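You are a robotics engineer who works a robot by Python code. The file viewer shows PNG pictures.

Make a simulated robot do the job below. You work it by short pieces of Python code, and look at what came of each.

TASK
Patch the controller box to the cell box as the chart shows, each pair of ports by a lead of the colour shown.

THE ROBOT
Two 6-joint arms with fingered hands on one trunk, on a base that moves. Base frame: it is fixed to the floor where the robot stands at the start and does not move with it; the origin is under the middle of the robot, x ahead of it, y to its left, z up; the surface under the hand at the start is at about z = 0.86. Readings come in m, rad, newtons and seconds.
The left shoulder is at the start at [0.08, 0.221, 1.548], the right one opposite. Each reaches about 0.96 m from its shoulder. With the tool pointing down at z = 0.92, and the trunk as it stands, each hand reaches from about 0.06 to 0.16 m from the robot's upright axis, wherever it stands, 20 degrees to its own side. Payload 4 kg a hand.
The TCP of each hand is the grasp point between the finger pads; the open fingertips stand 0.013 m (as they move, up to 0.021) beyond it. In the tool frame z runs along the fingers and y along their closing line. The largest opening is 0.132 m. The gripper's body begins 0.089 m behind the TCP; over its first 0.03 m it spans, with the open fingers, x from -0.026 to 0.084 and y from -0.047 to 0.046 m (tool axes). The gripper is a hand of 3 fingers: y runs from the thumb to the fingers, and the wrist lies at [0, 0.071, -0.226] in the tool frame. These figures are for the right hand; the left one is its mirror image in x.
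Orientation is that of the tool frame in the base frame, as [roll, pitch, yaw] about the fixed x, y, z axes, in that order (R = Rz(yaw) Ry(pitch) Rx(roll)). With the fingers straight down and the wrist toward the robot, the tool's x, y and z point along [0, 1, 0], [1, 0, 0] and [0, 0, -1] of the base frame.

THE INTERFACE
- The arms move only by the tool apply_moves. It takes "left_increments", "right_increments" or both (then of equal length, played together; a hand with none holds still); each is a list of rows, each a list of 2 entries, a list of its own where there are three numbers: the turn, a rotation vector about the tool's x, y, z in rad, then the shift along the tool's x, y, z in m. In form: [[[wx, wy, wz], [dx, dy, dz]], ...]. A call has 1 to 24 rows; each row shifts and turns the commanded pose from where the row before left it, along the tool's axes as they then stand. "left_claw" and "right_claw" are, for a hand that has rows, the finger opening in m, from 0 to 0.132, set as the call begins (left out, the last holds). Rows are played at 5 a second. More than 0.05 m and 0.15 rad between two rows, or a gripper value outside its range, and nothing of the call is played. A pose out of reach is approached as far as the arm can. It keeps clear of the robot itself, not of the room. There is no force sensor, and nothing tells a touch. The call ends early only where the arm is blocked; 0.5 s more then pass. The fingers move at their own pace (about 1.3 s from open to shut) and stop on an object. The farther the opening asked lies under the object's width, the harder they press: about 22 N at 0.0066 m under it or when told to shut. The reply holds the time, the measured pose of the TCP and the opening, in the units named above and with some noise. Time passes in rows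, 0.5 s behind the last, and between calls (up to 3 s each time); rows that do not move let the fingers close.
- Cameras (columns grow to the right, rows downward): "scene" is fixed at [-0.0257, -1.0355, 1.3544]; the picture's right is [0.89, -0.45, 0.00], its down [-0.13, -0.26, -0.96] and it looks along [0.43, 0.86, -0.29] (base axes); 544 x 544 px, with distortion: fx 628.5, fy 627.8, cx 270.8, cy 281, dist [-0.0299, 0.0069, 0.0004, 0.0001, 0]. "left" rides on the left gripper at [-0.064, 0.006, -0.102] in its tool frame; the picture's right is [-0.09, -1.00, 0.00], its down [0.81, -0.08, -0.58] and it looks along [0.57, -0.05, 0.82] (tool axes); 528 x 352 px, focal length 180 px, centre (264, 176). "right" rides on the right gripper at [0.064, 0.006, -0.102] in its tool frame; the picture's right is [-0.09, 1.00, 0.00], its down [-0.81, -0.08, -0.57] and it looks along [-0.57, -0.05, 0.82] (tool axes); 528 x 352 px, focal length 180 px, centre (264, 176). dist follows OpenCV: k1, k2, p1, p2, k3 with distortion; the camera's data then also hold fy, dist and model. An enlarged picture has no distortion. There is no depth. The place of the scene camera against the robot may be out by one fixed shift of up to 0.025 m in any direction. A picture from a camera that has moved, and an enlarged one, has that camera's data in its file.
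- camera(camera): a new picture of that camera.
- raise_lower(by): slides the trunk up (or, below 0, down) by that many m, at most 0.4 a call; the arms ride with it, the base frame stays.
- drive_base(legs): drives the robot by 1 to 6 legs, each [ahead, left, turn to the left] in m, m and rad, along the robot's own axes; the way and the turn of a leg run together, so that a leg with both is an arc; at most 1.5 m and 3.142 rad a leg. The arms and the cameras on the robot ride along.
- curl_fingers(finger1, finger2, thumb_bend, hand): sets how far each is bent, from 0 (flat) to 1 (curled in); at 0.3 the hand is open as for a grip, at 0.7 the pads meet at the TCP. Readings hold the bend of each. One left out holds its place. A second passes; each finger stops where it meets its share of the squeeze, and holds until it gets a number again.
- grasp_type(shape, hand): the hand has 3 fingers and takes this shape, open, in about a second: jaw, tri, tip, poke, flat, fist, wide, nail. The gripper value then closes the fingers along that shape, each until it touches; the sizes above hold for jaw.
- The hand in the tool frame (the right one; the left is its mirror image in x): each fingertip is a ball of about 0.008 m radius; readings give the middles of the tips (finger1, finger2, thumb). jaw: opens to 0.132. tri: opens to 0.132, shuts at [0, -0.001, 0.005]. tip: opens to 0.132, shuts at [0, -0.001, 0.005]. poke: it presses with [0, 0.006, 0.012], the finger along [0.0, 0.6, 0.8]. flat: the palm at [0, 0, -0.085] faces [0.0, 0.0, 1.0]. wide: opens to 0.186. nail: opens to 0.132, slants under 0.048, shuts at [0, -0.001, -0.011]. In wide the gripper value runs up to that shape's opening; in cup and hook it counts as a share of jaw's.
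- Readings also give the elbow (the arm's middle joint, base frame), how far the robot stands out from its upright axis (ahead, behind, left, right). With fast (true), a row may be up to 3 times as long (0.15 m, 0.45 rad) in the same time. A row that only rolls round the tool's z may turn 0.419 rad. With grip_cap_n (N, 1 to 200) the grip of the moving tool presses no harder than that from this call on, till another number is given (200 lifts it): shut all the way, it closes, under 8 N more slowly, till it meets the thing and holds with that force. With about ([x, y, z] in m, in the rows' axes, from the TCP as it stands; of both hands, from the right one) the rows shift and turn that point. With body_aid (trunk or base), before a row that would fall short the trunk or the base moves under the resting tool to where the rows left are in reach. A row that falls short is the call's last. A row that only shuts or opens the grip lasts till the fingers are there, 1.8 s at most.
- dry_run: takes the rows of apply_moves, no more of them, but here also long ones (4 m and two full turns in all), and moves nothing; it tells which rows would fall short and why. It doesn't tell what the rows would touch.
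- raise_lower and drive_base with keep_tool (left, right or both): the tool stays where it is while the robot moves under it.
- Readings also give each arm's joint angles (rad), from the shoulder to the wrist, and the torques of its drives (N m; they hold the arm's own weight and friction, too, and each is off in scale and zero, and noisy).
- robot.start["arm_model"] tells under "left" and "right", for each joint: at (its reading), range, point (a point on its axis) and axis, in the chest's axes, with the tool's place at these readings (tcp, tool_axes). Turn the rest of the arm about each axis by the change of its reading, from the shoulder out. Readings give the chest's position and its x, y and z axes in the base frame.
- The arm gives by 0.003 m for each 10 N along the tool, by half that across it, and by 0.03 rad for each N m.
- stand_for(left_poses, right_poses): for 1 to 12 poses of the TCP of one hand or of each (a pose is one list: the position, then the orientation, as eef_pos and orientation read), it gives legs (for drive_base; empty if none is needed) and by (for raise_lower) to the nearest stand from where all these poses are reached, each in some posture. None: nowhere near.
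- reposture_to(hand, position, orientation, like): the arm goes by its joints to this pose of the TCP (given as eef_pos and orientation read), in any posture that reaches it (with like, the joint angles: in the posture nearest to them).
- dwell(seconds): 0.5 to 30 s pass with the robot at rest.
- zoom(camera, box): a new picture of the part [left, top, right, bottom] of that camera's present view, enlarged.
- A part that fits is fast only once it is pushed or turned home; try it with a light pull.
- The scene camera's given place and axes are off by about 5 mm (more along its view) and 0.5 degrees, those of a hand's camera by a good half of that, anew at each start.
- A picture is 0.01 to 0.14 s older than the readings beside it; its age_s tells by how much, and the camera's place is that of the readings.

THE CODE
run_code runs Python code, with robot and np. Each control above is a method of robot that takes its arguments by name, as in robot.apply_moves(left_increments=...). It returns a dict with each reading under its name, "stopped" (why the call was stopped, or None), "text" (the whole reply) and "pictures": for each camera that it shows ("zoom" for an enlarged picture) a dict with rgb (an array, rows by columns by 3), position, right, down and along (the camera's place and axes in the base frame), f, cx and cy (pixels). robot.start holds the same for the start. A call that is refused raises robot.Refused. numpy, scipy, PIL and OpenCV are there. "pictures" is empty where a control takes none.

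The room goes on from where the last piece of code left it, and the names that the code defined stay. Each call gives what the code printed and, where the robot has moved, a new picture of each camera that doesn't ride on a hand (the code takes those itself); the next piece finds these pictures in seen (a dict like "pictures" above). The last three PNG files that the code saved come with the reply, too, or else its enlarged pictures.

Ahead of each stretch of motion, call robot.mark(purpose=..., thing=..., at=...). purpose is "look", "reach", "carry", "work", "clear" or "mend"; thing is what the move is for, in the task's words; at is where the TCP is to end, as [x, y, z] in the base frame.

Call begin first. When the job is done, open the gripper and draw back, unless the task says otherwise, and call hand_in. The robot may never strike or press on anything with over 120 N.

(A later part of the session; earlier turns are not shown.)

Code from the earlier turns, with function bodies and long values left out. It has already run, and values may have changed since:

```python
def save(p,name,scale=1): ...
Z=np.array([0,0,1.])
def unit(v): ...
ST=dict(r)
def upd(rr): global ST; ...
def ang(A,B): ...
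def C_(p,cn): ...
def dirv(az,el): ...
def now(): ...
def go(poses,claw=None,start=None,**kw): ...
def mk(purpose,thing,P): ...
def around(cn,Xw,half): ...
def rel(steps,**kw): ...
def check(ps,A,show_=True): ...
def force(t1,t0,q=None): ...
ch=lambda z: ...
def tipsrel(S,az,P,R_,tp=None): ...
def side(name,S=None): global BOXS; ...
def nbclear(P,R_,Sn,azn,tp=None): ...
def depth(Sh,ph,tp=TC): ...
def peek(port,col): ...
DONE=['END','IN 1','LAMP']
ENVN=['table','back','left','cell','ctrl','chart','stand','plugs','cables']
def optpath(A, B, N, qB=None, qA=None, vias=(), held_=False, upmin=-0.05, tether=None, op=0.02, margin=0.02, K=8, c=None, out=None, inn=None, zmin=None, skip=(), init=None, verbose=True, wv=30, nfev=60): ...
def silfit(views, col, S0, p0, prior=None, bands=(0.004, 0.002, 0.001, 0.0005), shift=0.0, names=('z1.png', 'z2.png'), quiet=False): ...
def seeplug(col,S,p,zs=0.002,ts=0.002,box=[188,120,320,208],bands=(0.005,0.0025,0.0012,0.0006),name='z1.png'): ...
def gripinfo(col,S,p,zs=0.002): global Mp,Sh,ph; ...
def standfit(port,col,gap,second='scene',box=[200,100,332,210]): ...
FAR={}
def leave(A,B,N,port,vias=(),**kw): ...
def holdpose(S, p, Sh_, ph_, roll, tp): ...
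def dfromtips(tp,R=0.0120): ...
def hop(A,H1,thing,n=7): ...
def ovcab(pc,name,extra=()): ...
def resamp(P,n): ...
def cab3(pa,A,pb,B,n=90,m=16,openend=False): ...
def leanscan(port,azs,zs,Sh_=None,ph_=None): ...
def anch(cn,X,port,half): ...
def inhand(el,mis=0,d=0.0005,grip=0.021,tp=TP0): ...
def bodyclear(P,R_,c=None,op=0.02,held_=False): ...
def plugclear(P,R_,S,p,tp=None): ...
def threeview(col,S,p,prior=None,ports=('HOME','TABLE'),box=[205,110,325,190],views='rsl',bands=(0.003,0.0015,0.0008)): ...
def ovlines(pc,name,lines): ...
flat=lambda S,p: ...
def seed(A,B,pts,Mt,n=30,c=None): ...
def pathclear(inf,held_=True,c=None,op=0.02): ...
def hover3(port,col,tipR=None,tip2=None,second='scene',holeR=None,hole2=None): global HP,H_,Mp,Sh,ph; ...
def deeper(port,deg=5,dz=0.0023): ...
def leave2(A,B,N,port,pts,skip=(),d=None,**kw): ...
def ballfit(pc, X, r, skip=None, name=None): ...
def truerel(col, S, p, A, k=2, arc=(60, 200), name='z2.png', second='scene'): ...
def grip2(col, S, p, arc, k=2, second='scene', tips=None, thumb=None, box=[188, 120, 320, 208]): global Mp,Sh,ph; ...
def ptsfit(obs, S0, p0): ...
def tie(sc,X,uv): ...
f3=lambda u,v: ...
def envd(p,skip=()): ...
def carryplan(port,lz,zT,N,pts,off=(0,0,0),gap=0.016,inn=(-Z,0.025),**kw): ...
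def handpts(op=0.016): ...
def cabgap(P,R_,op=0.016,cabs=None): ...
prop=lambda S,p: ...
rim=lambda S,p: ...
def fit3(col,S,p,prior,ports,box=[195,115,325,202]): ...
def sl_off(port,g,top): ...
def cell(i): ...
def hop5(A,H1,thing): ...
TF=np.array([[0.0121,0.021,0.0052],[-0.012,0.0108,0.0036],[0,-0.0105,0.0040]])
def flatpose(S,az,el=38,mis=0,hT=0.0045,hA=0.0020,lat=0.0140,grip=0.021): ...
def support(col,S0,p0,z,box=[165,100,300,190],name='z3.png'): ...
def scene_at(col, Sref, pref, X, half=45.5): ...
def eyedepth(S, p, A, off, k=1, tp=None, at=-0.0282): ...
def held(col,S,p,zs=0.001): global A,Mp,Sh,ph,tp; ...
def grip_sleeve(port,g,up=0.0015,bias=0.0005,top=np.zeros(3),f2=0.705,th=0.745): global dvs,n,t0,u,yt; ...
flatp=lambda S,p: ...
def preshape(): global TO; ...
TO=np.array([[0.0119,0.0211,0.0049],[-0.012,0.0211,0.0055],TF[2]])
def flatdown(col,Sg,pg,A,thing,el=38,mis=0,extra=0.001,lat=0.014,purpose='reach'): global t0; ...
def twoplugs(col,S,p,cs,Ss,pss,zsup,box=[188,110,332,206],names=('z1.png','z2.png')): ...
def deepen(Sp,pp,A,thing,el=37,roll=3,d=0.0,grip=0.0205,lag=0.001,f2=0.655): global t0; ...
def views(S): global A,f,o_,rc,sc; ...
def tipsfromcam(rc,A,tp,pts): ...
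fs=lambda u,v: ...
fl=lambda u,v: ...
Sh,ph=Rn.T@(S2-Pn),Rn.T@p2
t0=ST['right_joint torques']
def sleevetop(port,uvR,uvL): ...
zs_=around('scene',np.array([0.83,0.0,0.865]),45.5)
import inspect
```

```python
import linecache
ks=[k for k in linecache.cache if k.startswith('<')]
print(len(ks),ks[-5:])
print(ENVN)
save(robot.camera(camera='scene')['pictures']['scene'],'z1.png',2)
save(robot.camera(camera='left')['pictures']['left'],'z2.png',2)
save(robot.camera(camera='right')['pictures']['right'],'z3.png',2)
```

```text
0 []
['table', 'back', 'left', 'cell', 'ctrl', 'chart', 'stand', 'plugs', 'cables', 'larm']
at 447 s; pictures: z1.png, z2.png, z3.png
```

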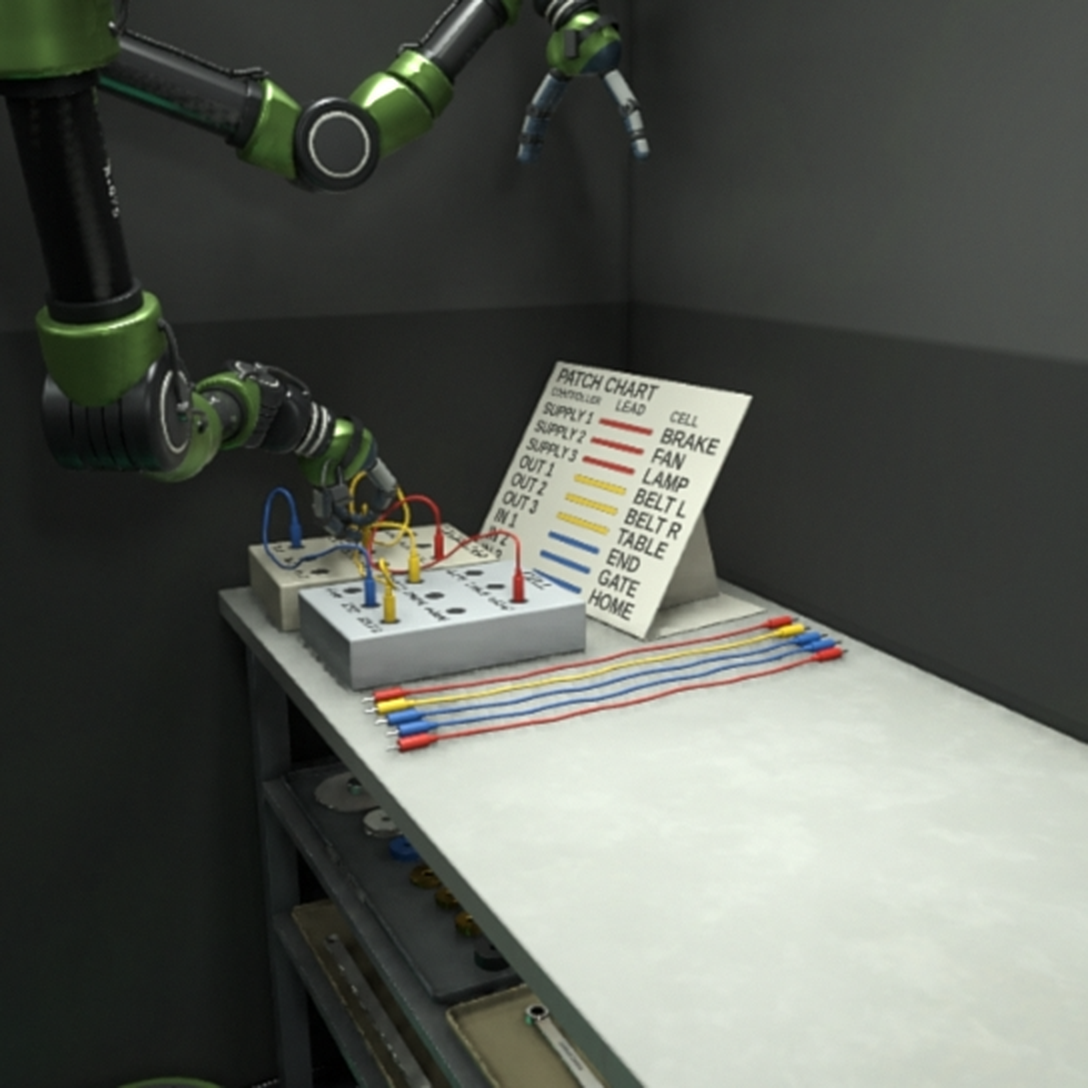

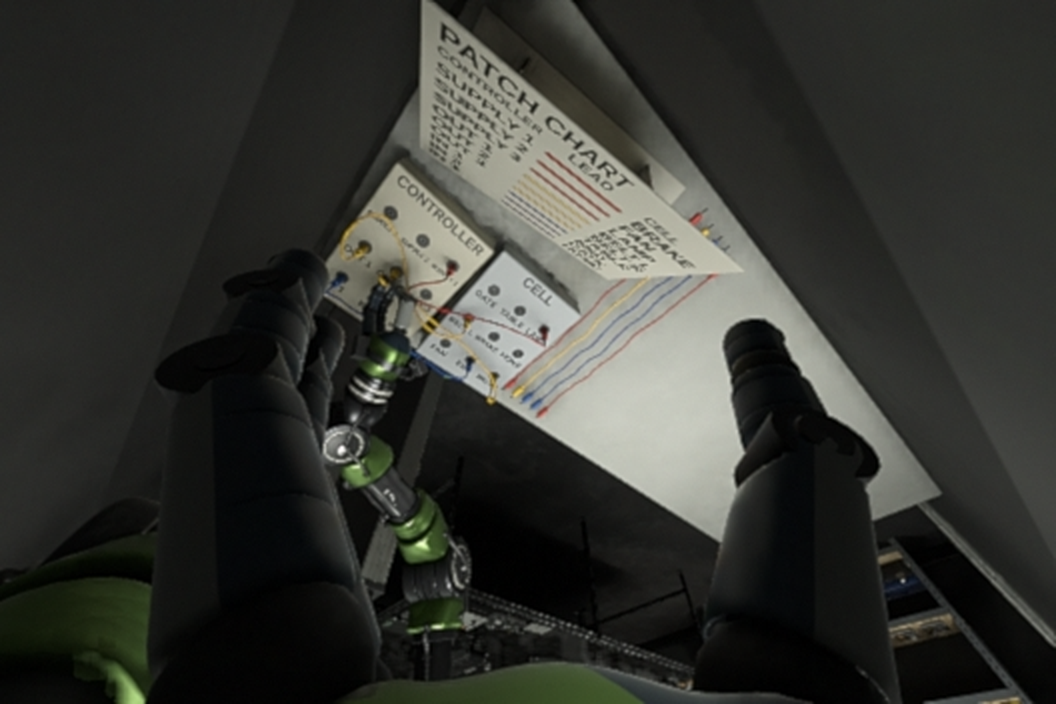

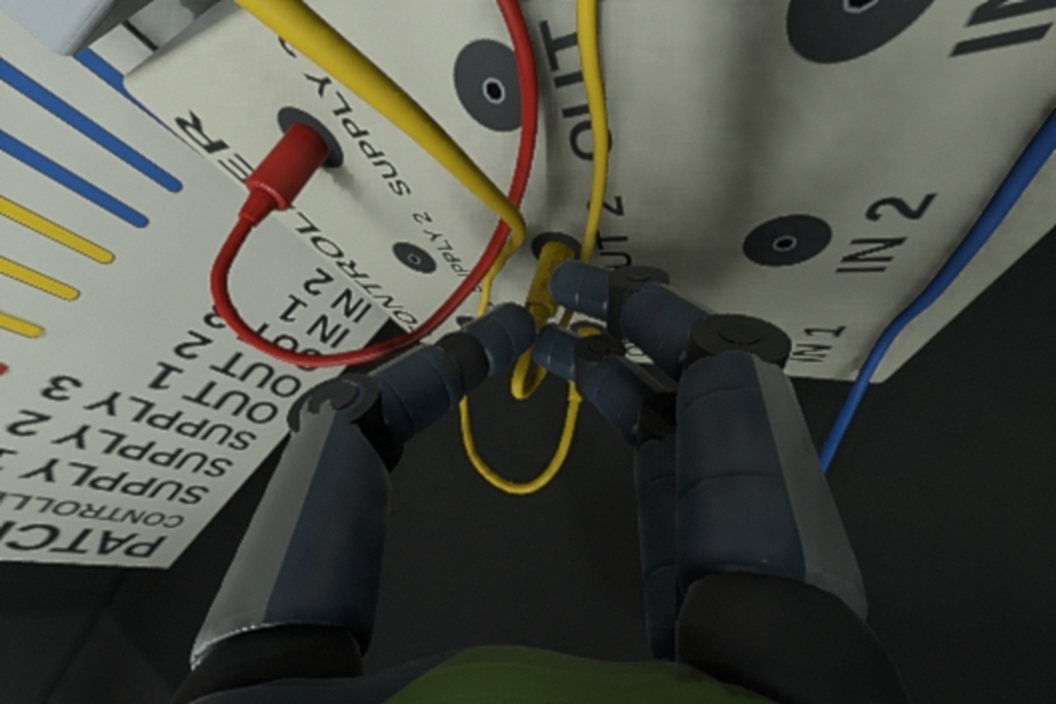

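```python
import re
zs_=around('scene',np.array([0.83,0.0,0.865]),45.5);scf=C_(zs_,'scene')
FAR[4]=silfit([(scf,[])],'red',np.array([0.844,-0.043,0.865]),dirv(0.03,0),prior=flatp,bands=(0.003,0.002,0.001),names=('z1.png',))
FAR[3]=silfit([(scf,[])],'blue',np.array([0.856,-0.017,0.865]),dirv(0.0,0),prior=flatp,bands=(0.002,0.001),names=('z2.png',))
S4,p4=FAR[4];az4=np.arctan2(p4[1],p4[0]);S3,p3=FAR[3];az3=np.arctan2(p3[1],p3[0]);dk=np.array([0,0,0.0014])
for el in(38,40):
  for mis in(0,4,8,12):
    G=flatpose(S4+dk,az4,el,mis,hT=0.0042,hA=0.0021);print(el,mis,nbclear(*G,S3+dk,az3),plugclear(*G,S4+dk,p4,tp=TO),bodyclear(*G,c=ch(1.33)))
print(ST['right_joint angles'],ST['chest position'])
```

```text
S [ 0.8439 -0.0411  0.865 ] az 4.9 tilt -0.6 misfit [0.194] shift [] bleed [1.1]
S [ 0.8566 -0.0132  0.865 ] az -3.2 tilt 0.6 misfit [0.334] shift [] bleed [1.]
38 0 [36.6, -0.4] [6.2, -0.7] ([0.14, 0.65, 0.0, 0.98, 0.81, -1.35, 0.49], 0.65, {'table': 1})
38 4 [35.9, 0.4] [5.7, -0.6] ([0.15, 0.67, 0.0, 0.92, 0.83, -1.4, 0.41], 0.61, {'table': 1})
38 8 [35.2, 1.4] [5.2, -0.6] ([0.17, 0.71, 0.0, 0.86, 0.84, -1.43, 0.32], 0.57, {'table': 1})
38 12 [34.4, 2.6] [4.6, -0.7] ([0.18, 0.75, 0.0, 0.79, 0.85, -1.47, 0.24], 0.54, {'table': 0})
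40 0 [36.5, 0.0] [6.1, -0.7] ([0.14, 0.67, 0.0, 0.95, 0.79, -1.38, 0.51], 0.63, {'table': 1})
40 4 [35.9, 0.8] [5.7, -0.6] ([0.15, 0.7, 0.0, 0.9, 0.81, -1.42, 0.43], 0.59, {'table': 1})
40 8 [35.1, 1.8] [5.1, -0.6] ([0.17, 0.73, 0.0, 0.84, 0.83, -1.45, 0.35], 0.55, {'table': 1})
40 12 [34.3, 3.0] [4.5, -0.7] ([0.18, 0.77, 0.0, 0.76, 0.84, -1.49, 0.26], 0.52, {'table': 1})
[-1.042, 0.157, 0.0, 1.386, -1.059, -1.011, -1.304] [0.0047, 0.171, 1.5401]
at 447 s; pictures: z1.png, z2.png
```

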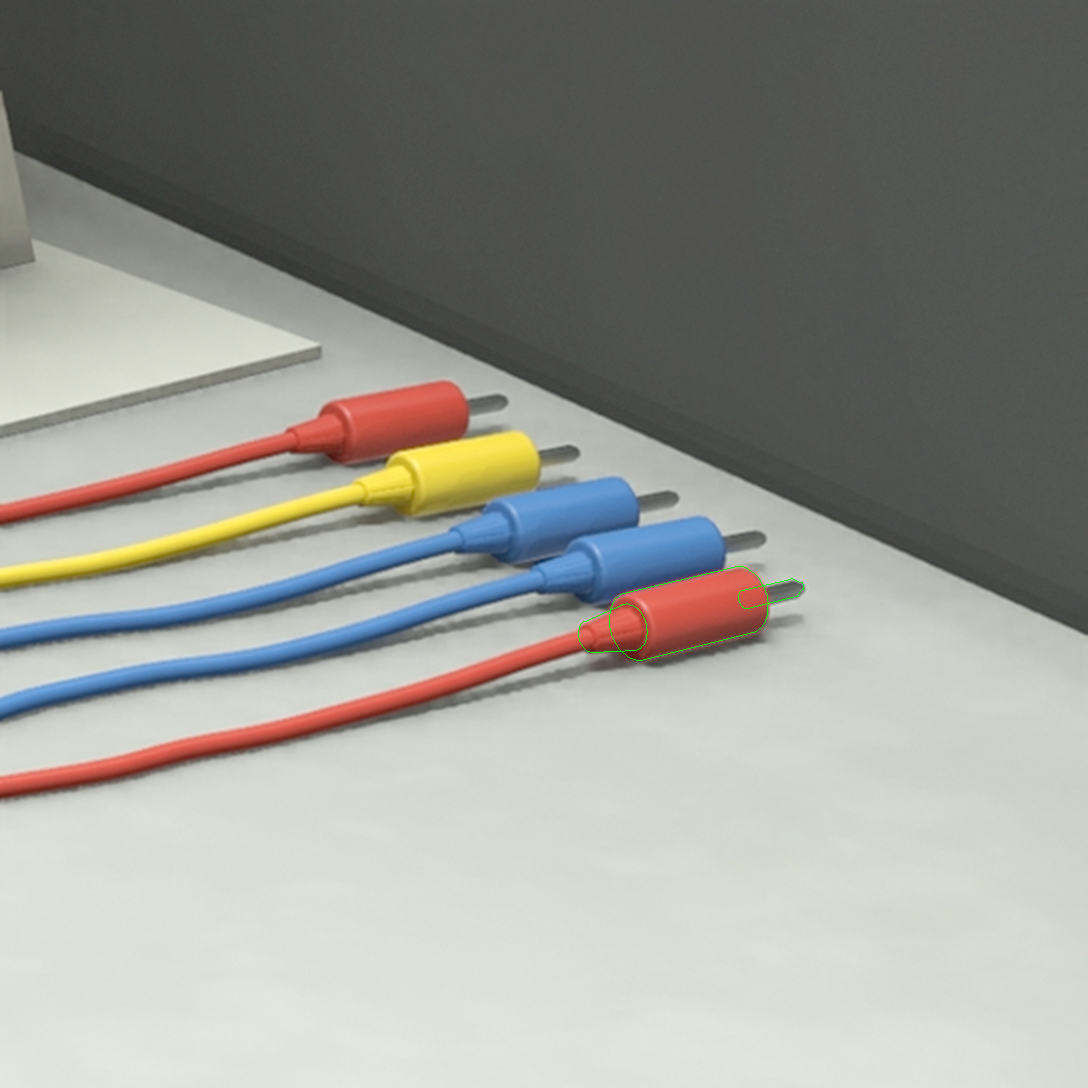

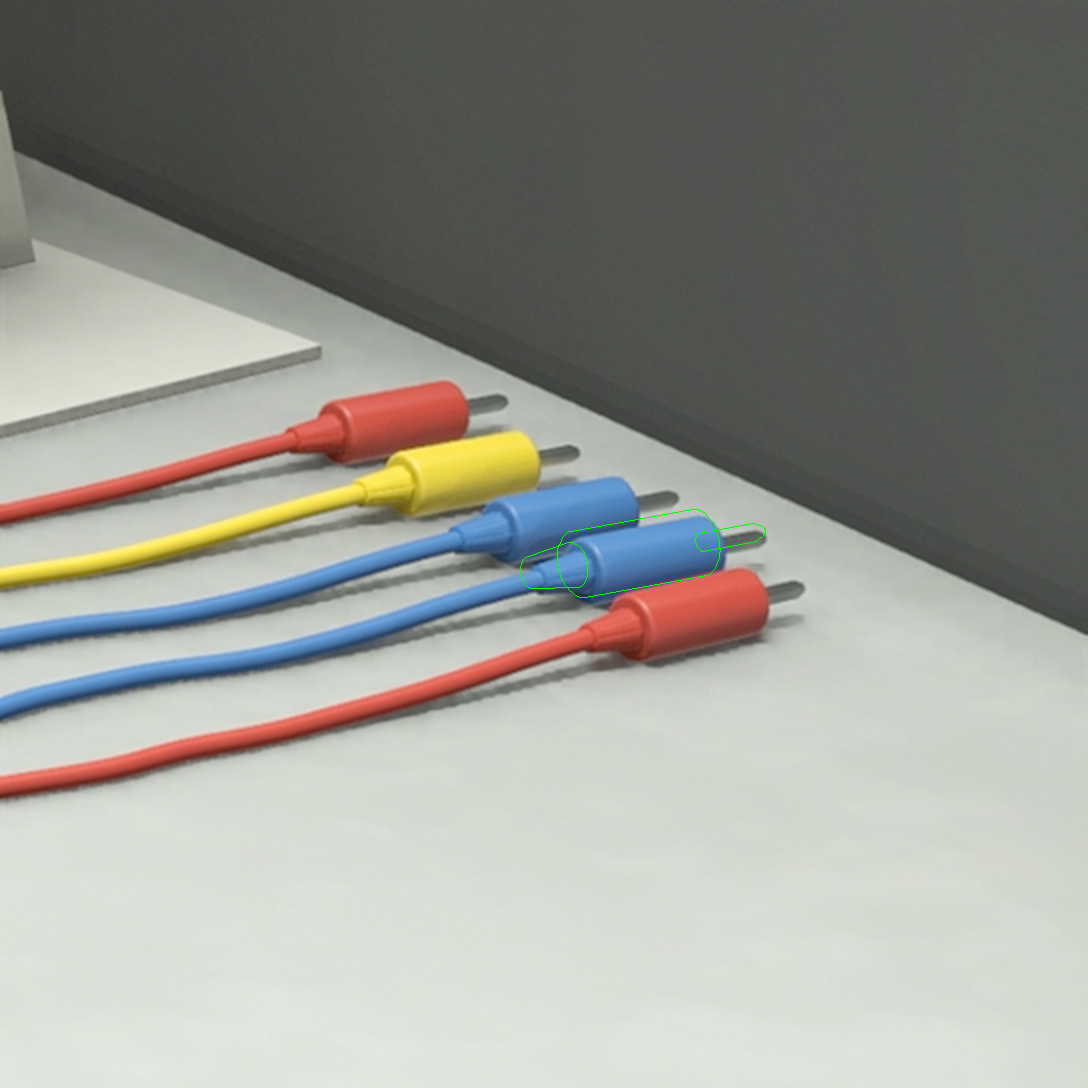

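```python
FAR[3]=(np.array([0.8559,-0.0172,0.865]),dirv(0.02,0));S3,p3=FAR[3];az3=0.02
G=flatpose(S4+dk,az4,40,10,hT=0.0042,hA=0.0021);print(nbclear(*G,S3+dk,az3))
zT=1.33;dzT=zT-ST['chest position'][2];A=now();B=(G[0]+[0,-0.001,0.019-dzT],G[1]);print(dzT,bodyclear(*B))
yt=unit(A[1][:,1]*[1,1,0]);A1=(A[0]+unit(-A[1][:,2]+[0,0,0.2])*0.004-yt*0.002,A[1])
ps,inf=leave2(A1,B,22,'OUT 2',[([0.47,0.27,1.11],0.2),([0.62,0.06,1.12],0.65)],inn=(-Z,0.01),margin=0.03);print(np.round(inf['Q'][::4],2));print(check(ps,A))
```

```text
[29.0, -2.5]
-0.21009999999999995 ([0.18, 0.74, 0.0, 0.88, 0.83, -1.52, 0.35], 0.49, {})
{'cost': 40.68, 'pen': {'len': 0.27, 'rot': 0.3, 'q': 0.19, 'acc': 0.92, 'qacc': 0.57, 'lim': 0.03, 'wstep': 37.92, 'clear': 0.43, 'out': 0.03}, 'clear': {'plugs': 0.035, 'cables': 0.021}, 'wmax': 0.185, 'vmax': 0.046}
[[0.462, 0.388, 0.983], [0.445, 0.325, 1.026], [0.459, 0.238, 1.056], [0.475, 0.165, 1.106], [0.485, 0.095, 1.134], [0.499, 0.026, 1.131], [0.528, -0.04, 1.107], [0.581, -0.09, 1.078], [0.663, -0.111, 1.066], [0.736, -0.107, 1.078], [0.807, -0.061, 1.095]]
ctrl [22, 41, 69, 86, 99, 99, 99, 99, 99, 99, 99, 99, 99, 99, 99, 99, 99, 99, 99, 99, 99, 99, 99]
plugs [-4, -7, 24, 51, 36, 58, 90, 99, 99, 99, 99, 99, 99, 99, 99, 99, 99, 99, 99, 99, 99, 99, 99]
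cables [-7, -2, 22, 35, 39, 65, 99, 99, 99, 99, 99, 99, 99, 99, 99, 99, 99, 99, 99, 99, 99, 99, 99]
[[-1.03  0.15  0.    1.39 -1.06 -1.   -1.31]
 [-0.86 -0.11  0.    1.93 -0.72 -1.3  -1.19]
 [-0.36 -0.18  0.    2.29 -0.25 -1.61 -1.16]
 [ 0.16 -0.12  0.    2.22  0.14 -1.83 -0.98]
 [ 0.36  0.19  0.    1.7   0.42 -1.86 -0.56]
 [ 0.26  0.61  0.    1.09  0.7  -1.7   0.09]]
right 23 rows; far: [] min margin 0.13 max step 0.18 end q [ 0.18  0.74  0.    0.88  0.83 -1.52  0.35]
right clear {'table': (0.081, 0, 0), 'back': (0.056, 22, 0), 'left': (0.103, 0, 1), 'cell': (0.082, 0, 8), 'ctrl': (0.021, 0, 0), 'chart': (0.113, 22, 2)}
every row is in reach
True
at 447 s; pictures: scene, 1936_zoom.png
```

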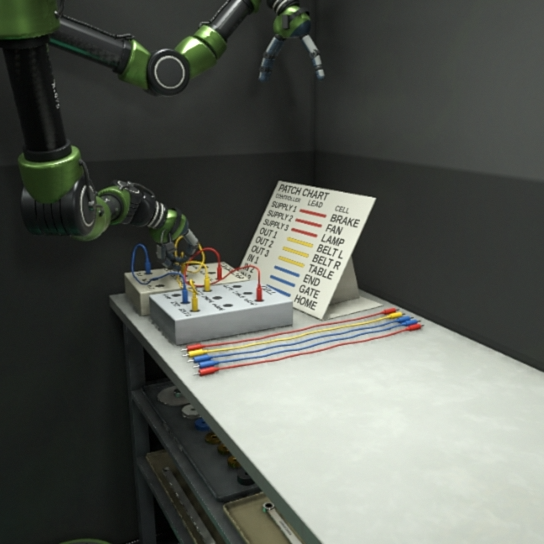

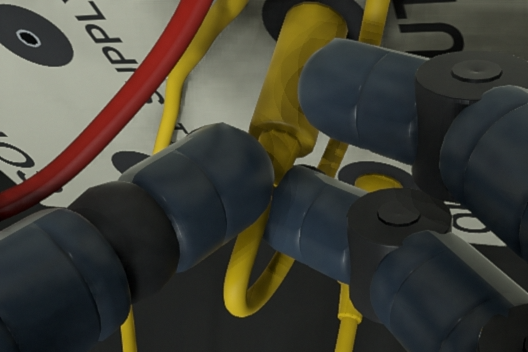

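```python
ps,inf=leave2(A1,B,22,'OUT 2',[([0.47,0.27,1.11],0.2),([0.62,0.06,1.12],0.65)],inn=(-Z,0.01),margin=0.035,wlim=0.24,qlim=0.3)
if check(ps,A):
    mk('clear','yellow plug in OUT 2',ps[4][0]);preshape()
    mk('reach','second red lead, far plug',G[0]);go(ps,start=A,fast=True)
    r=upd(robot.raise_lower(by=dzT));print(r['stopped'],r['chest position'],now()[0]-G[0])
```

```text
{'cost': 1.21, 'pen': {'len': 0.15, 'rot': 0.33, 'q': 0.11, 'acc': 0.2, 'qacc': 0.16, 'clear': 0.18, 'out': 0.07}, 'clear': {'chart': 0.035, 'cables': 0.012}, 'wmax': 0.213, 'vmax': 0.037}
[[0.461, 0.393, 0.976], [0.454, 0.381, 1.017], [0.474, 0.357, 1.039], [0.508, 0.322, 1.055], [0.554, 0.28, 1.063], [0.606, 0.233, 1.067], [0.657, 0.182, 1.07], [0.707, 0.128, 1.074], [0.753, 0.073, 1.078], [0.787, 0.024, 1.084], [0.816, -0.028, 1.093]]
ctrl [22, 34, 55, 74, 86, 97, 99, 99, 99, 99, 99, 99, 99, 99, 99, 99, 99, 99, 99, 99, 99, 99, 99]
plugs [-4, -5, 7, 23, 33, 44, 55, 59, 61, 70, 88, 91, 88, 93, 99, 99, 99, 99, 99, 99, 99, 99, 99]
cables [-7, 3, 12, 25, 31, 39, 43, 49, 58, 75, 77, 78, 88, 99, 99, 99, 99, 99, 99, 99, 99, 99, 99]
right 23 rows; far: [] min margin 0.38 max step 0.12 end q [ 0.18  0.74  0.    0.88  0.83 -1.52  0.35]
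right clear {'table': (0.081, 0, 0), 'back': (0.056, 22, 0), 'left': (0.103, 0, 1), 'cell': (0.082, 0, 8), 'ctrl': (0.021, 0, 0), 'chart': (0.036, 17, 0)}
every row is in reach
[[0.0117, 0.0207, 0.0057], [-0.012, 0.0199, 0.005], [0.0, -0.0114, 0.0038]]
t 454.7 err [-0.3565 -0.8885 -1.1122] mm [-0.0017 -0.0004 -0.0019] w 0.0197 cz 1.5398
None [0.0049, 0.168, 1.33] [ 0.0008 -0.0004  0.0195]
at 458 s; pictures: scene, 1943_zoom.png
```

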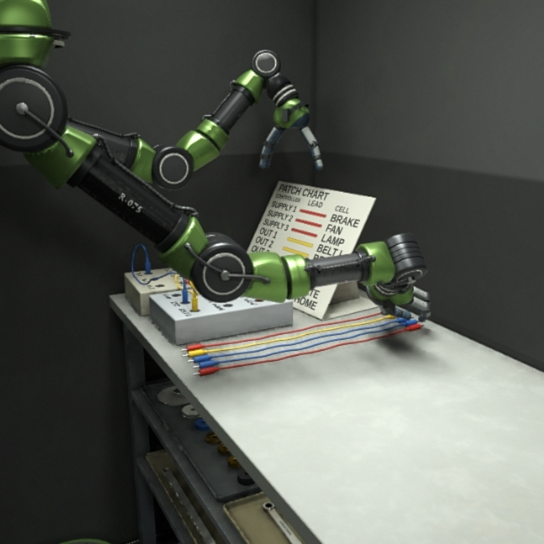

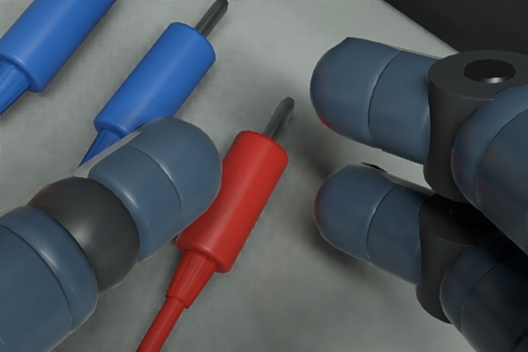

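```python
Sg,pg,A=seeplug('red',S4+dk,p4,zs=0.0001);azg=np.arctan2(pg[1],pg[0]);print(tipsrel(Sg,azg,*A).tolist())
Ss,pss=support('blue',S3+dk,p3,Sg[2],name='z2.png');azs=np.arctan2(pss[1],pss[0])
for el in(38,40,42):
  for mis in(6,10,14,18):
    G=flatpose(Sg,azg,el,mis,hT=0.0042,hA=0.0021);print(el,mis,nbclear(*G,Ss,azs),plugclear(*G,Sg,dirv(azg,0),tp=TO),tipsrel(Sg,azg,*G,tp=TF).tolist())
save(around('left',np.array([0.46,0.30,0.95]),110),'z3.png',2)
```

```text
S [ 0.8445 -0.041   0.8665] az 3.4 tilt -0.5 misfit [0.124] shift [] bleed [0.3]
[[2.1, -5.9, 40.6], [13.5, -18.1, 23.8], [24.6, 13.5, 23.7]]
S [ 0.8557 -0.0156  0.8665] az -0.7 tilt -0.0 misfit [0.081] shift [] bleed [0.3]
38 6 [30.9, -2.6] [4.6, 0.3] [[3.4, -6.9, 22.4], [19.8, -9.9, 2.1], [22.4, 14.0, 4.2]]
38 10 [30.3, -2.2] [4.1, 0.2] [[3.0, -5.6, 22.5], [19.1, -9.7, 2.1], [23.3, 14.0, 4.2]]
38 14 [29.5, -1.5] [3.4, 0.1] [[2.7, -4.2, 22.6], [18.3, -9.3, 2.1], [24.1, 14.0, 4.2]]
38 18 [28.5, -0.7] [2.6, 0.0] [[2.5, -2.6, 22.8], [17.6, -8.8, 2.1], [25.0, 14.0, 4.2]]
40 6 [30.9, -2.1] [4.6, 0.3] [[2.8, -6.8, 21.8], [19.8, -9.9, 2.1], [22.4, 14.0, 4.2]]
40 10 [30.2, -1.6] [4.1, 0.2] [[2.4, -5.4, 22.0], [19.1, -9.7, 2.1], [23.3, 14.0, 4.2]]
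40 14 [29.4, -1.0] [3.4, 0.1] [[2.1, -3.9, 22.1], [18.3, -9.3, 2.1], [24.1, 14.0, 4.2]]
40 18 [28.4, -0.2] [2.5, 0.1] [[1.9, -2.4, 22.2], [17.6, -8.8, 2.1], [25.0, 14.0, 4.2]]
42 6 [30.8, -1.6] [4.5, 0.3] [[2.1, -6.7, 21.2], [19.8, -9.9, 2.1], [22.4, 14.0, 4.2]]
42 10 [30.2, -1.1] [4.0, 0.2] [[1.7, -5.3, 21.3], [19.1, -9.7, 2.1], [23.3, 14.0, 4.2]]
42 14 [29.4, -0.5] [3.3, 0.1] [[1.4, -3.7, 21.5], [18.3, -9.3, 2.1], [24.1, 14.0, 4.2]]
42 18 [28.4, 0.2] [2.4, 0.1] [[1.2, -2.1, 21.6], [17.6, -8.8, 2.1], [25.0, 14.0, 4.2]]
at 458 s; pictures: z1.png, z2.png, z3.png
```

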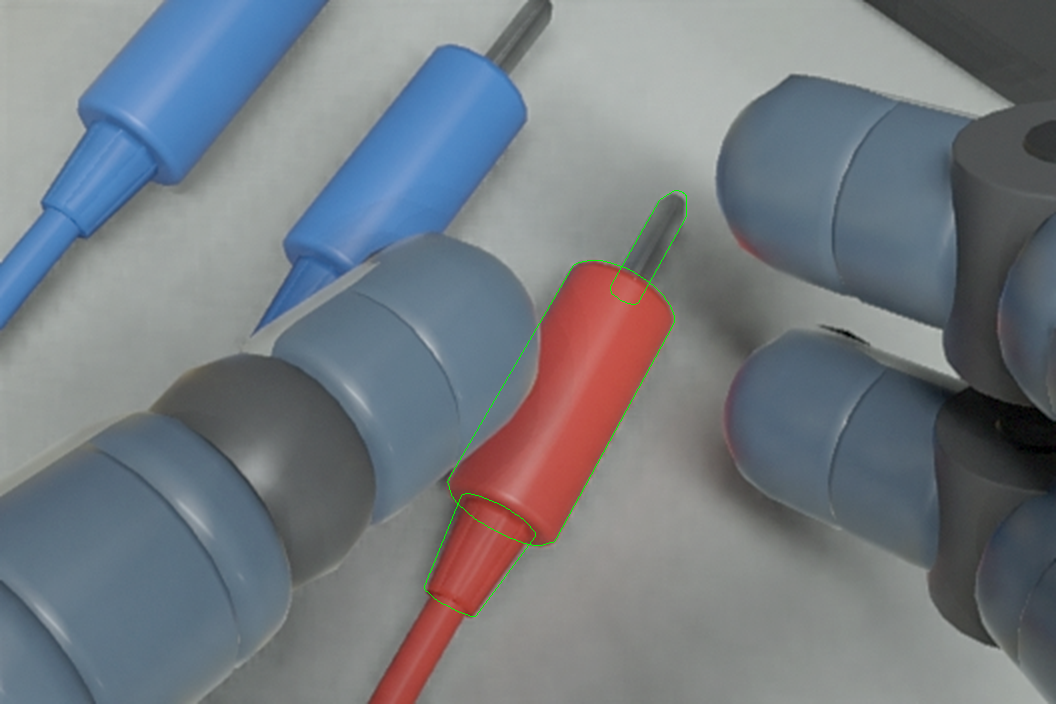

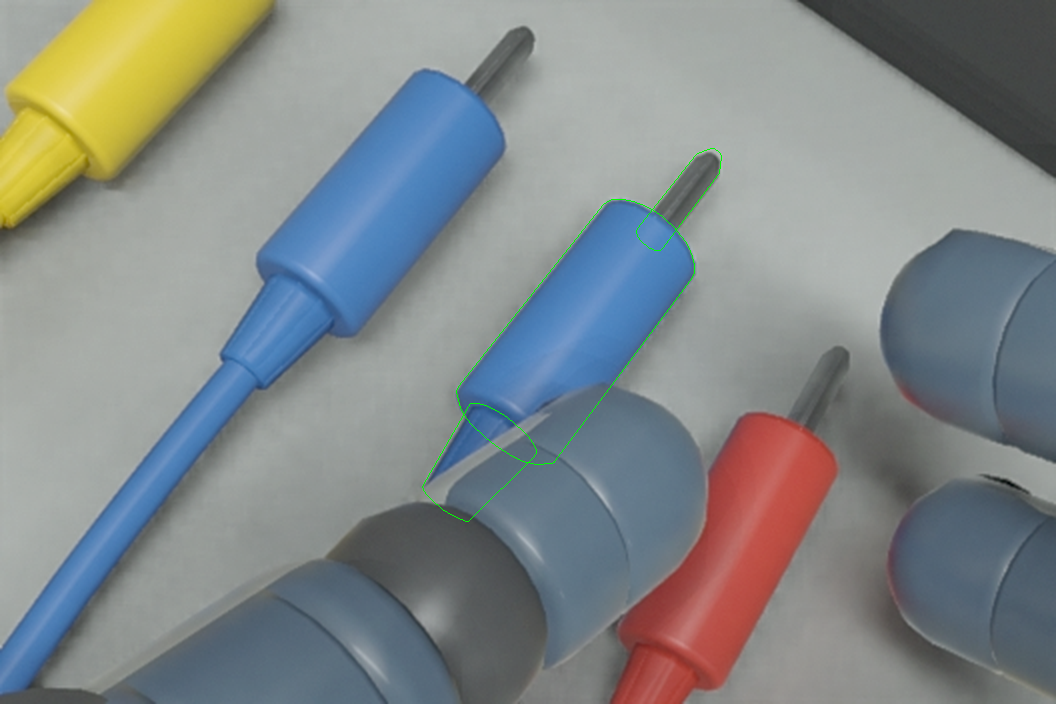

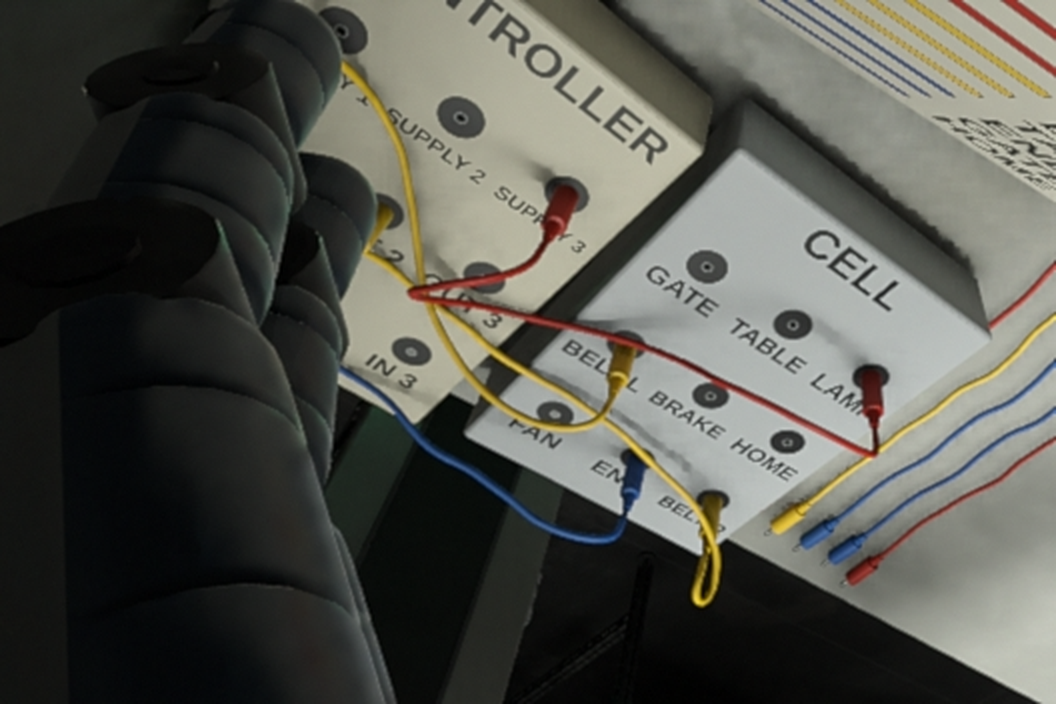

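```python
G=flatdown('red',Sg,pg,A,'second red lead, far plug',el=41,mis=10,lat=0.0132)
```

```text
t 459.5 err [-1.3154 -0.6638  0.3612] mm [0.001  0.0006 0.0006] w 0.019 cz 1.33
[ 0.3766 -0.0267 -1.9328]
at 459 s; pictures: scene
```

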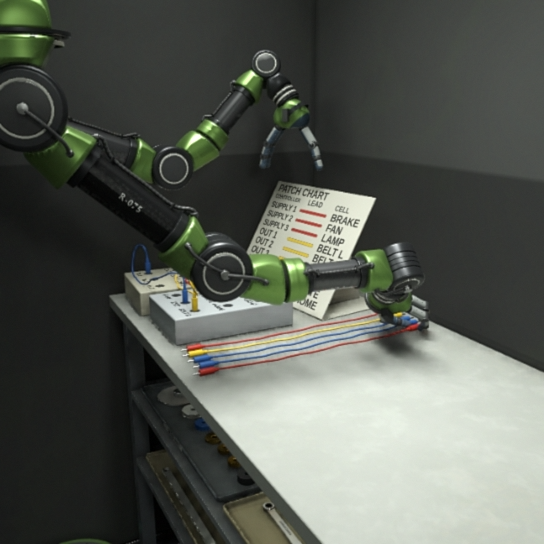

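```python
Sg2,pg2,A2=seeplug('red',Sg,pg,zs=0.0001);print(tipsrel(Sg2,np.arctan2(pg2[1],pg2[0]),*A2).tolist(),ST['right_fingertips']);zA=side('z2.png',Sg+[-0.015,0.005,0.008])
```

```text
S [ 0.8447 -0.0414  0.8667] az 4.2 tilt -0.4 misfit [0.149] shift [] bleed [0.6]
[[2.8, -4.6, 20.2], [14.9, -16.4, 3.6], [24.9, 15.6, 3.6]] [[0.0117, 0.0207, 0.0057], [-0.0113, 0.0216, 0.0047], [0.0, -0.0114, 0.0038]]
at 460 s; pictures: z1.png, z2.png
```

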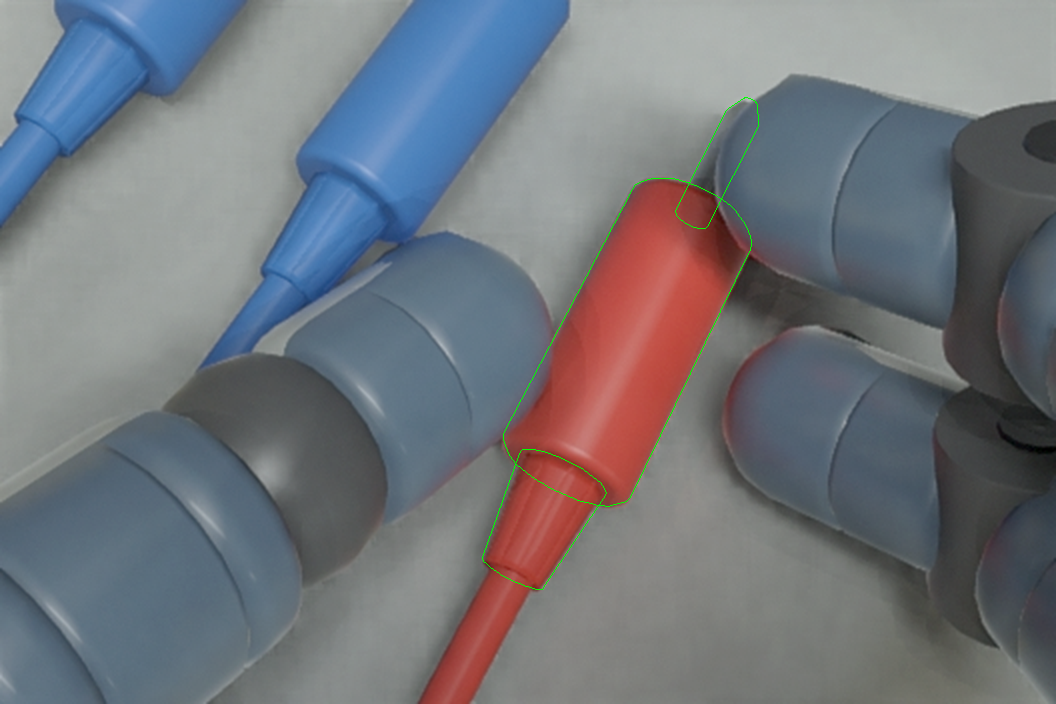

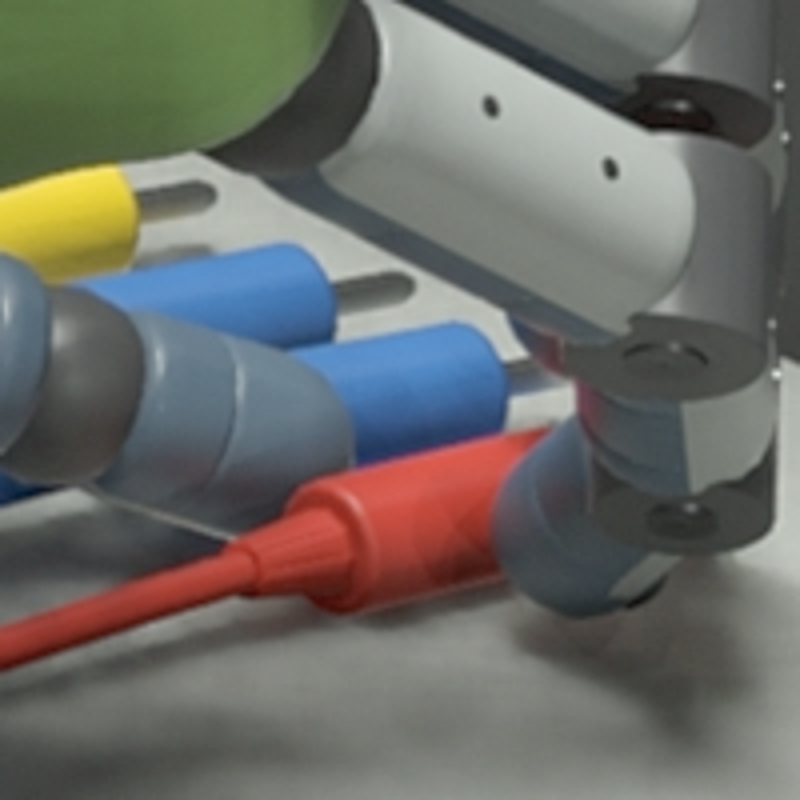

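```python
r=upd(robot.curl_fingers(finger2=0.72,hand='right'));print(r['right_bend'])
```

```text
[0.62, 0.7, 0.68]
at 461 s; pictures: scene
```

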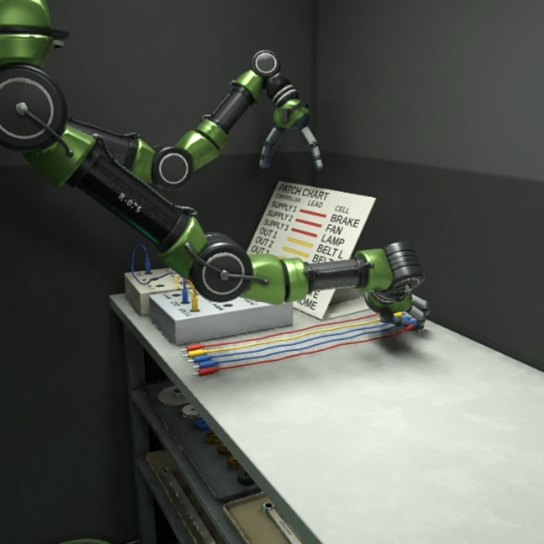

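```python
Sg3,pg3,A3=gripinfo('red',Sg2,pg2,zs=0.00005);tp=np.array(ST['right_fingertips']);print(tipsrel(Sg3,np.arctan2(pg3[1],pg3[0]),*A3,tp=tp).tolist(),force(ST['right_joint torques'],t0));zA=side('z2.png')
Ss,pss=support('blue',Ss,pss,Sg3[2],box=[165,85,300,175]);print((A3[0]-G[0])*1e3)
```

```text
S [ 0.8416 -0.0355  0.8668] az 13.3 tilt -0.2 misfit [0.134] shift [] bleed [0.6]
tips [[0.0117, 0.0207, 0.0057], [-0.0122, 0.009, 0.0053], [-0.0002, -0.0103, 0.0028]] d,grip,angle [ 3.1 21.2 39.8] axial A-T -1.7 tip distance 22.9
[[3.0, -11.3, 21.2], [20.4, -11.4, 1.1], [22.1, 11.0, 5.4]] [ 2.003   1.0023 -5.7983]
S [ 0.8547 -0.0155  0.8668] az -0.4 tilt -0.0 misfit [0.08] shift [] bleed [0.2]
[-1.5481 -0.0961  0.4731]
at 461 s; pictures: z1.png, z2.png, z3.png
```

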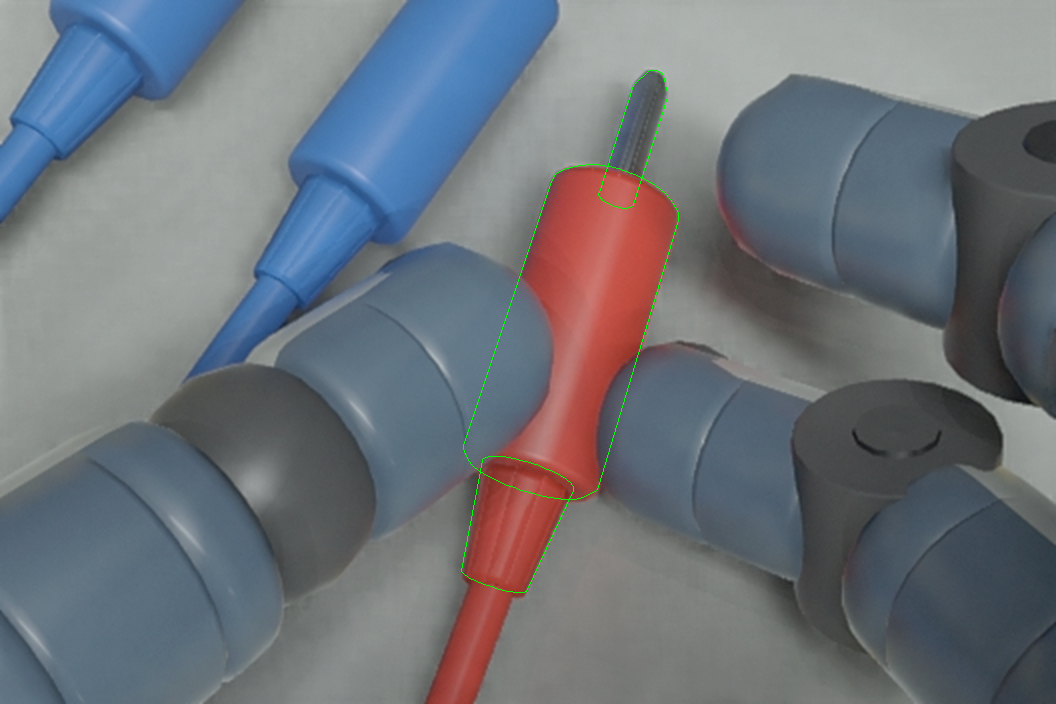

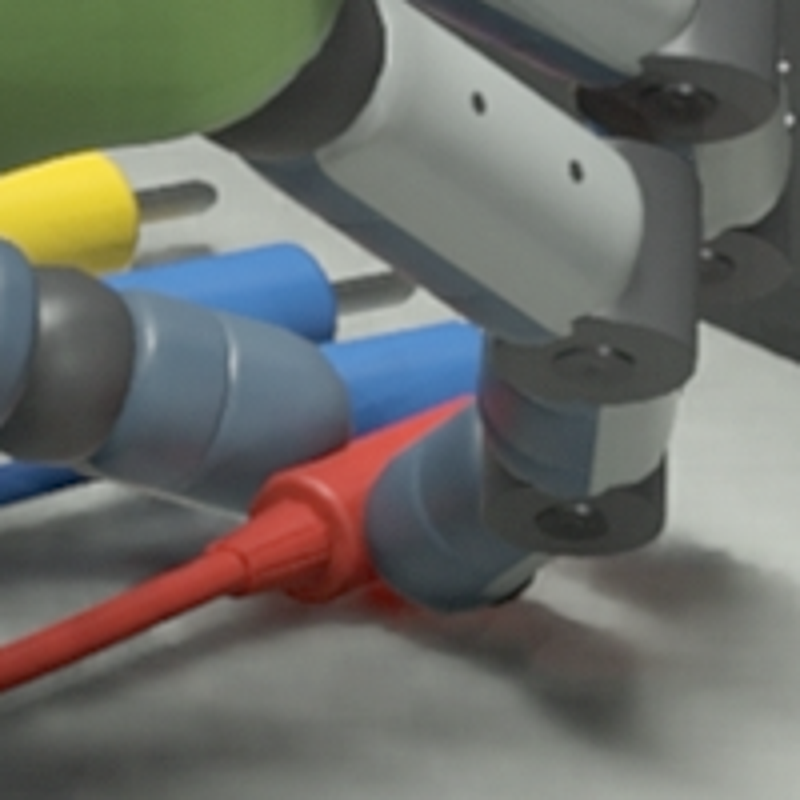

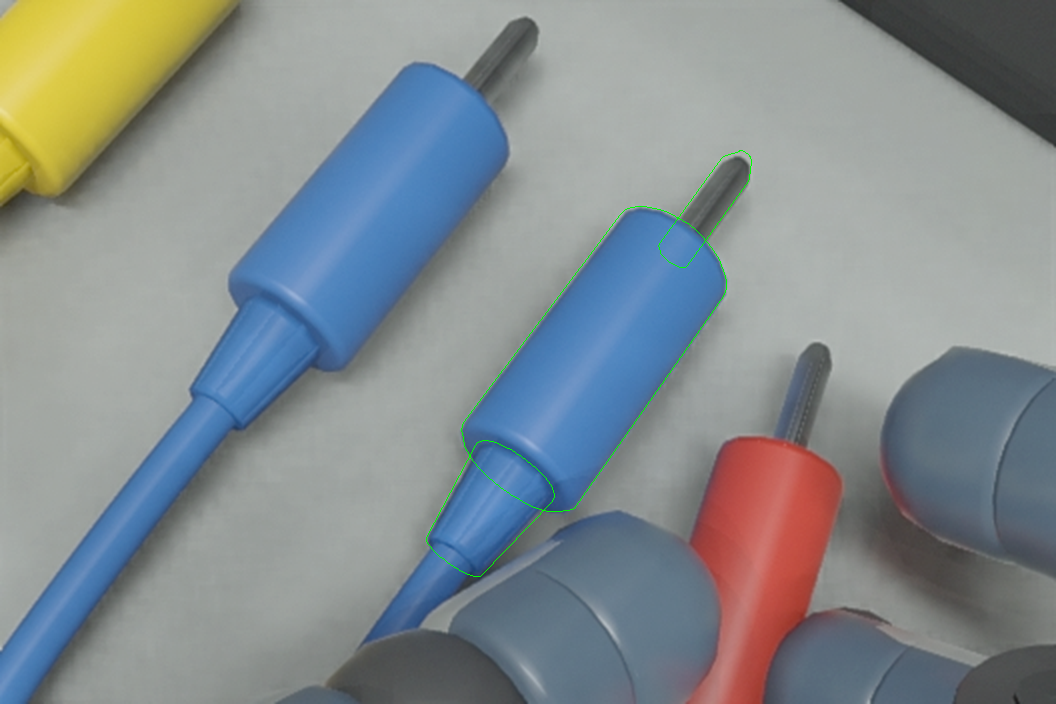

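```python
pt_=dirv(np.radians(11),0);St=Ss-pss*0.017+pt_*0.020+[0,0,0.012]
c_=A3[1]@(tp[2]-tp[1]);roll0=np.degrees(np.arcsin(c_[2]/np.linalg.norm(c_)));print(roll0)
H1=holdpose(St+[0,0,0.001],pt_,Sh,ph,8,tp);print(bodyclear(*H1,held_=True),np.degrees(ang(H1[1],A3[1])))
hop5((A3[0]-[0,0,0.0015],A3[1]),H1,'second red lead, far plug (onto the blue plug for a deeper grip)')
```

```text
10.978871405483874
([0.1, 0.74, 0.0, 0.86, 0.76, -1.41, 0.43], 0.6, {'table': 13, 'back': 33}) 3.7739515778961956
t 462.7 err [ 0.5829 -1.5897  0.7858] mm [ 0.0017 -0.0025 -0.0033] w 0.0185 cz 1.3307
[[0.0117, 0.0207, 0.0057], [-0.0122, 0.009, 0.0053], [0.0004, -0.0102, 0.0026]] tip distance 23.1
at 463 s; pictures: scene
```

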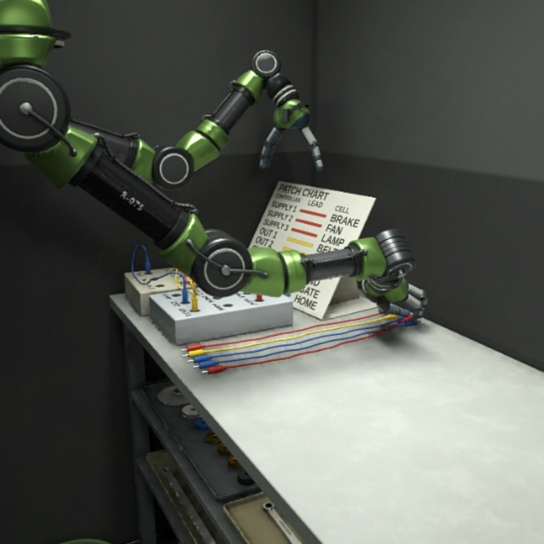

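```python
S6,p6,A=seeplug('red',St,pt_,zs=0.001,ts=0.03,box=[188,110,332,206]);zA=side('z2.png',St-pt_*0.015);tp=np.array(ST['right_fingertips']);print(np.round(depth(A[1].T@(S6-A[0]),A[1].T@p6,tp),1),(S6-St)*1e3,(A[0]-H1[0])*1e3)
```

```text
S [ 0.858 -0.012  0.881] az 13.2 tilt 7.4 misfit [0.095] shift [] bleed [0.1]
[ 3.9 20.3 47.1] [ 0.7236 -0.4671  2.2017] [ 1.3681 -1.1307 -0.9711]
at 463 s; pictures: z1.png, z2.png
```

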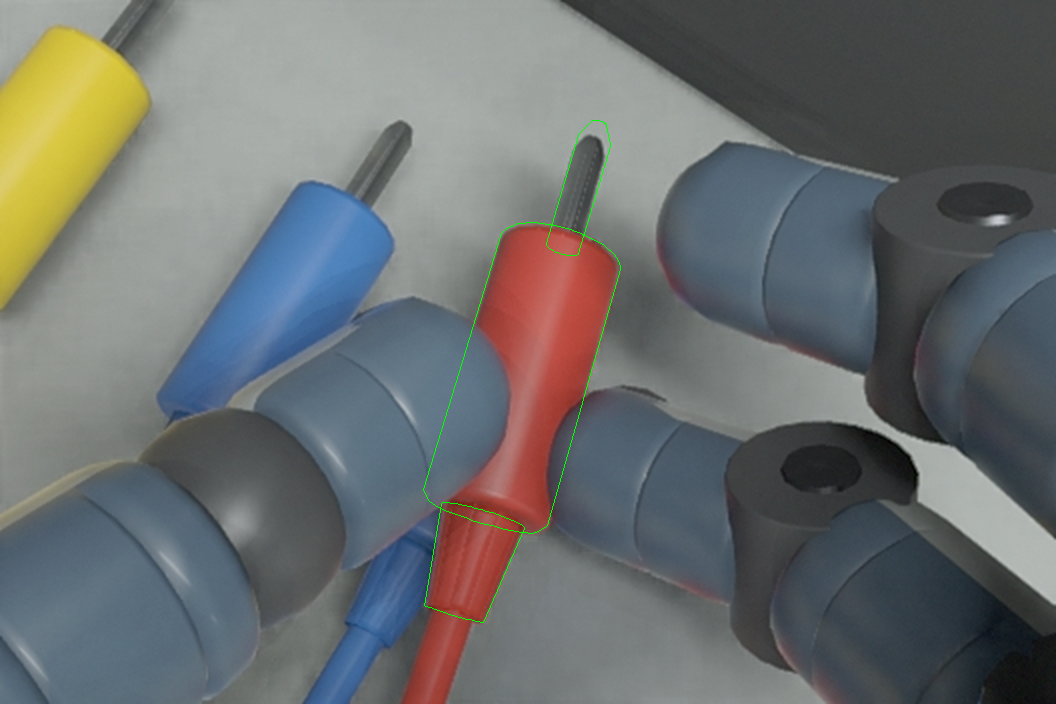

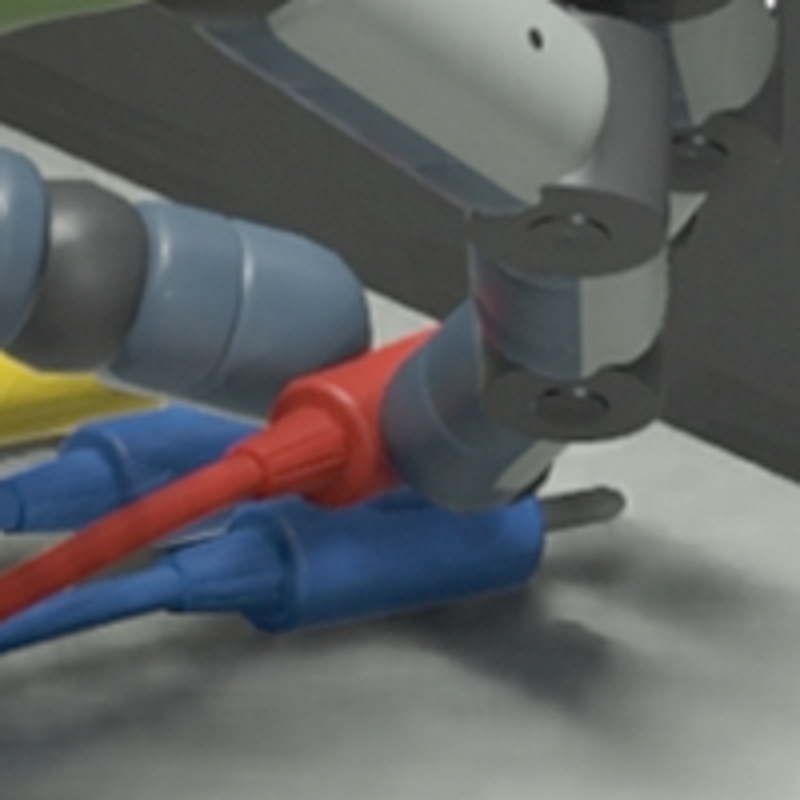

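```python
pp=dirv(np.radians(12.5),0);Sp=np.r_[S6[:2]+[0.0003,0],Ss[2]+0.012]
Gf=deepen(Sp,pp,A,'second red lead, far plug (deeper grip)',lag=0.0)
```

```text
pinch moves [-0.4002  1.48   -3.1162] turn 3.3
[[0.0117, 0.0207, 0.0057], [-0.0121, 0.0167, 0.0047], [0.0002, -0.0107, 0.0047]]
t 464.7 err [-1.0049 -0.2607  0.3189] mm [-0.0024  0.0004  0.0016] w 0.0189 cz 1.3307
[ 0.8122  0.4662 -0.6312] [[0.0117, 0.0207, 0.0057], [-0.0124, 0.0159, 0.0049], [0.0002, -0.0107, 0.0047]] off [0.1069 0.6822 0.1267]
at 465 s; pictures: scene, 1966_zoom.png
```

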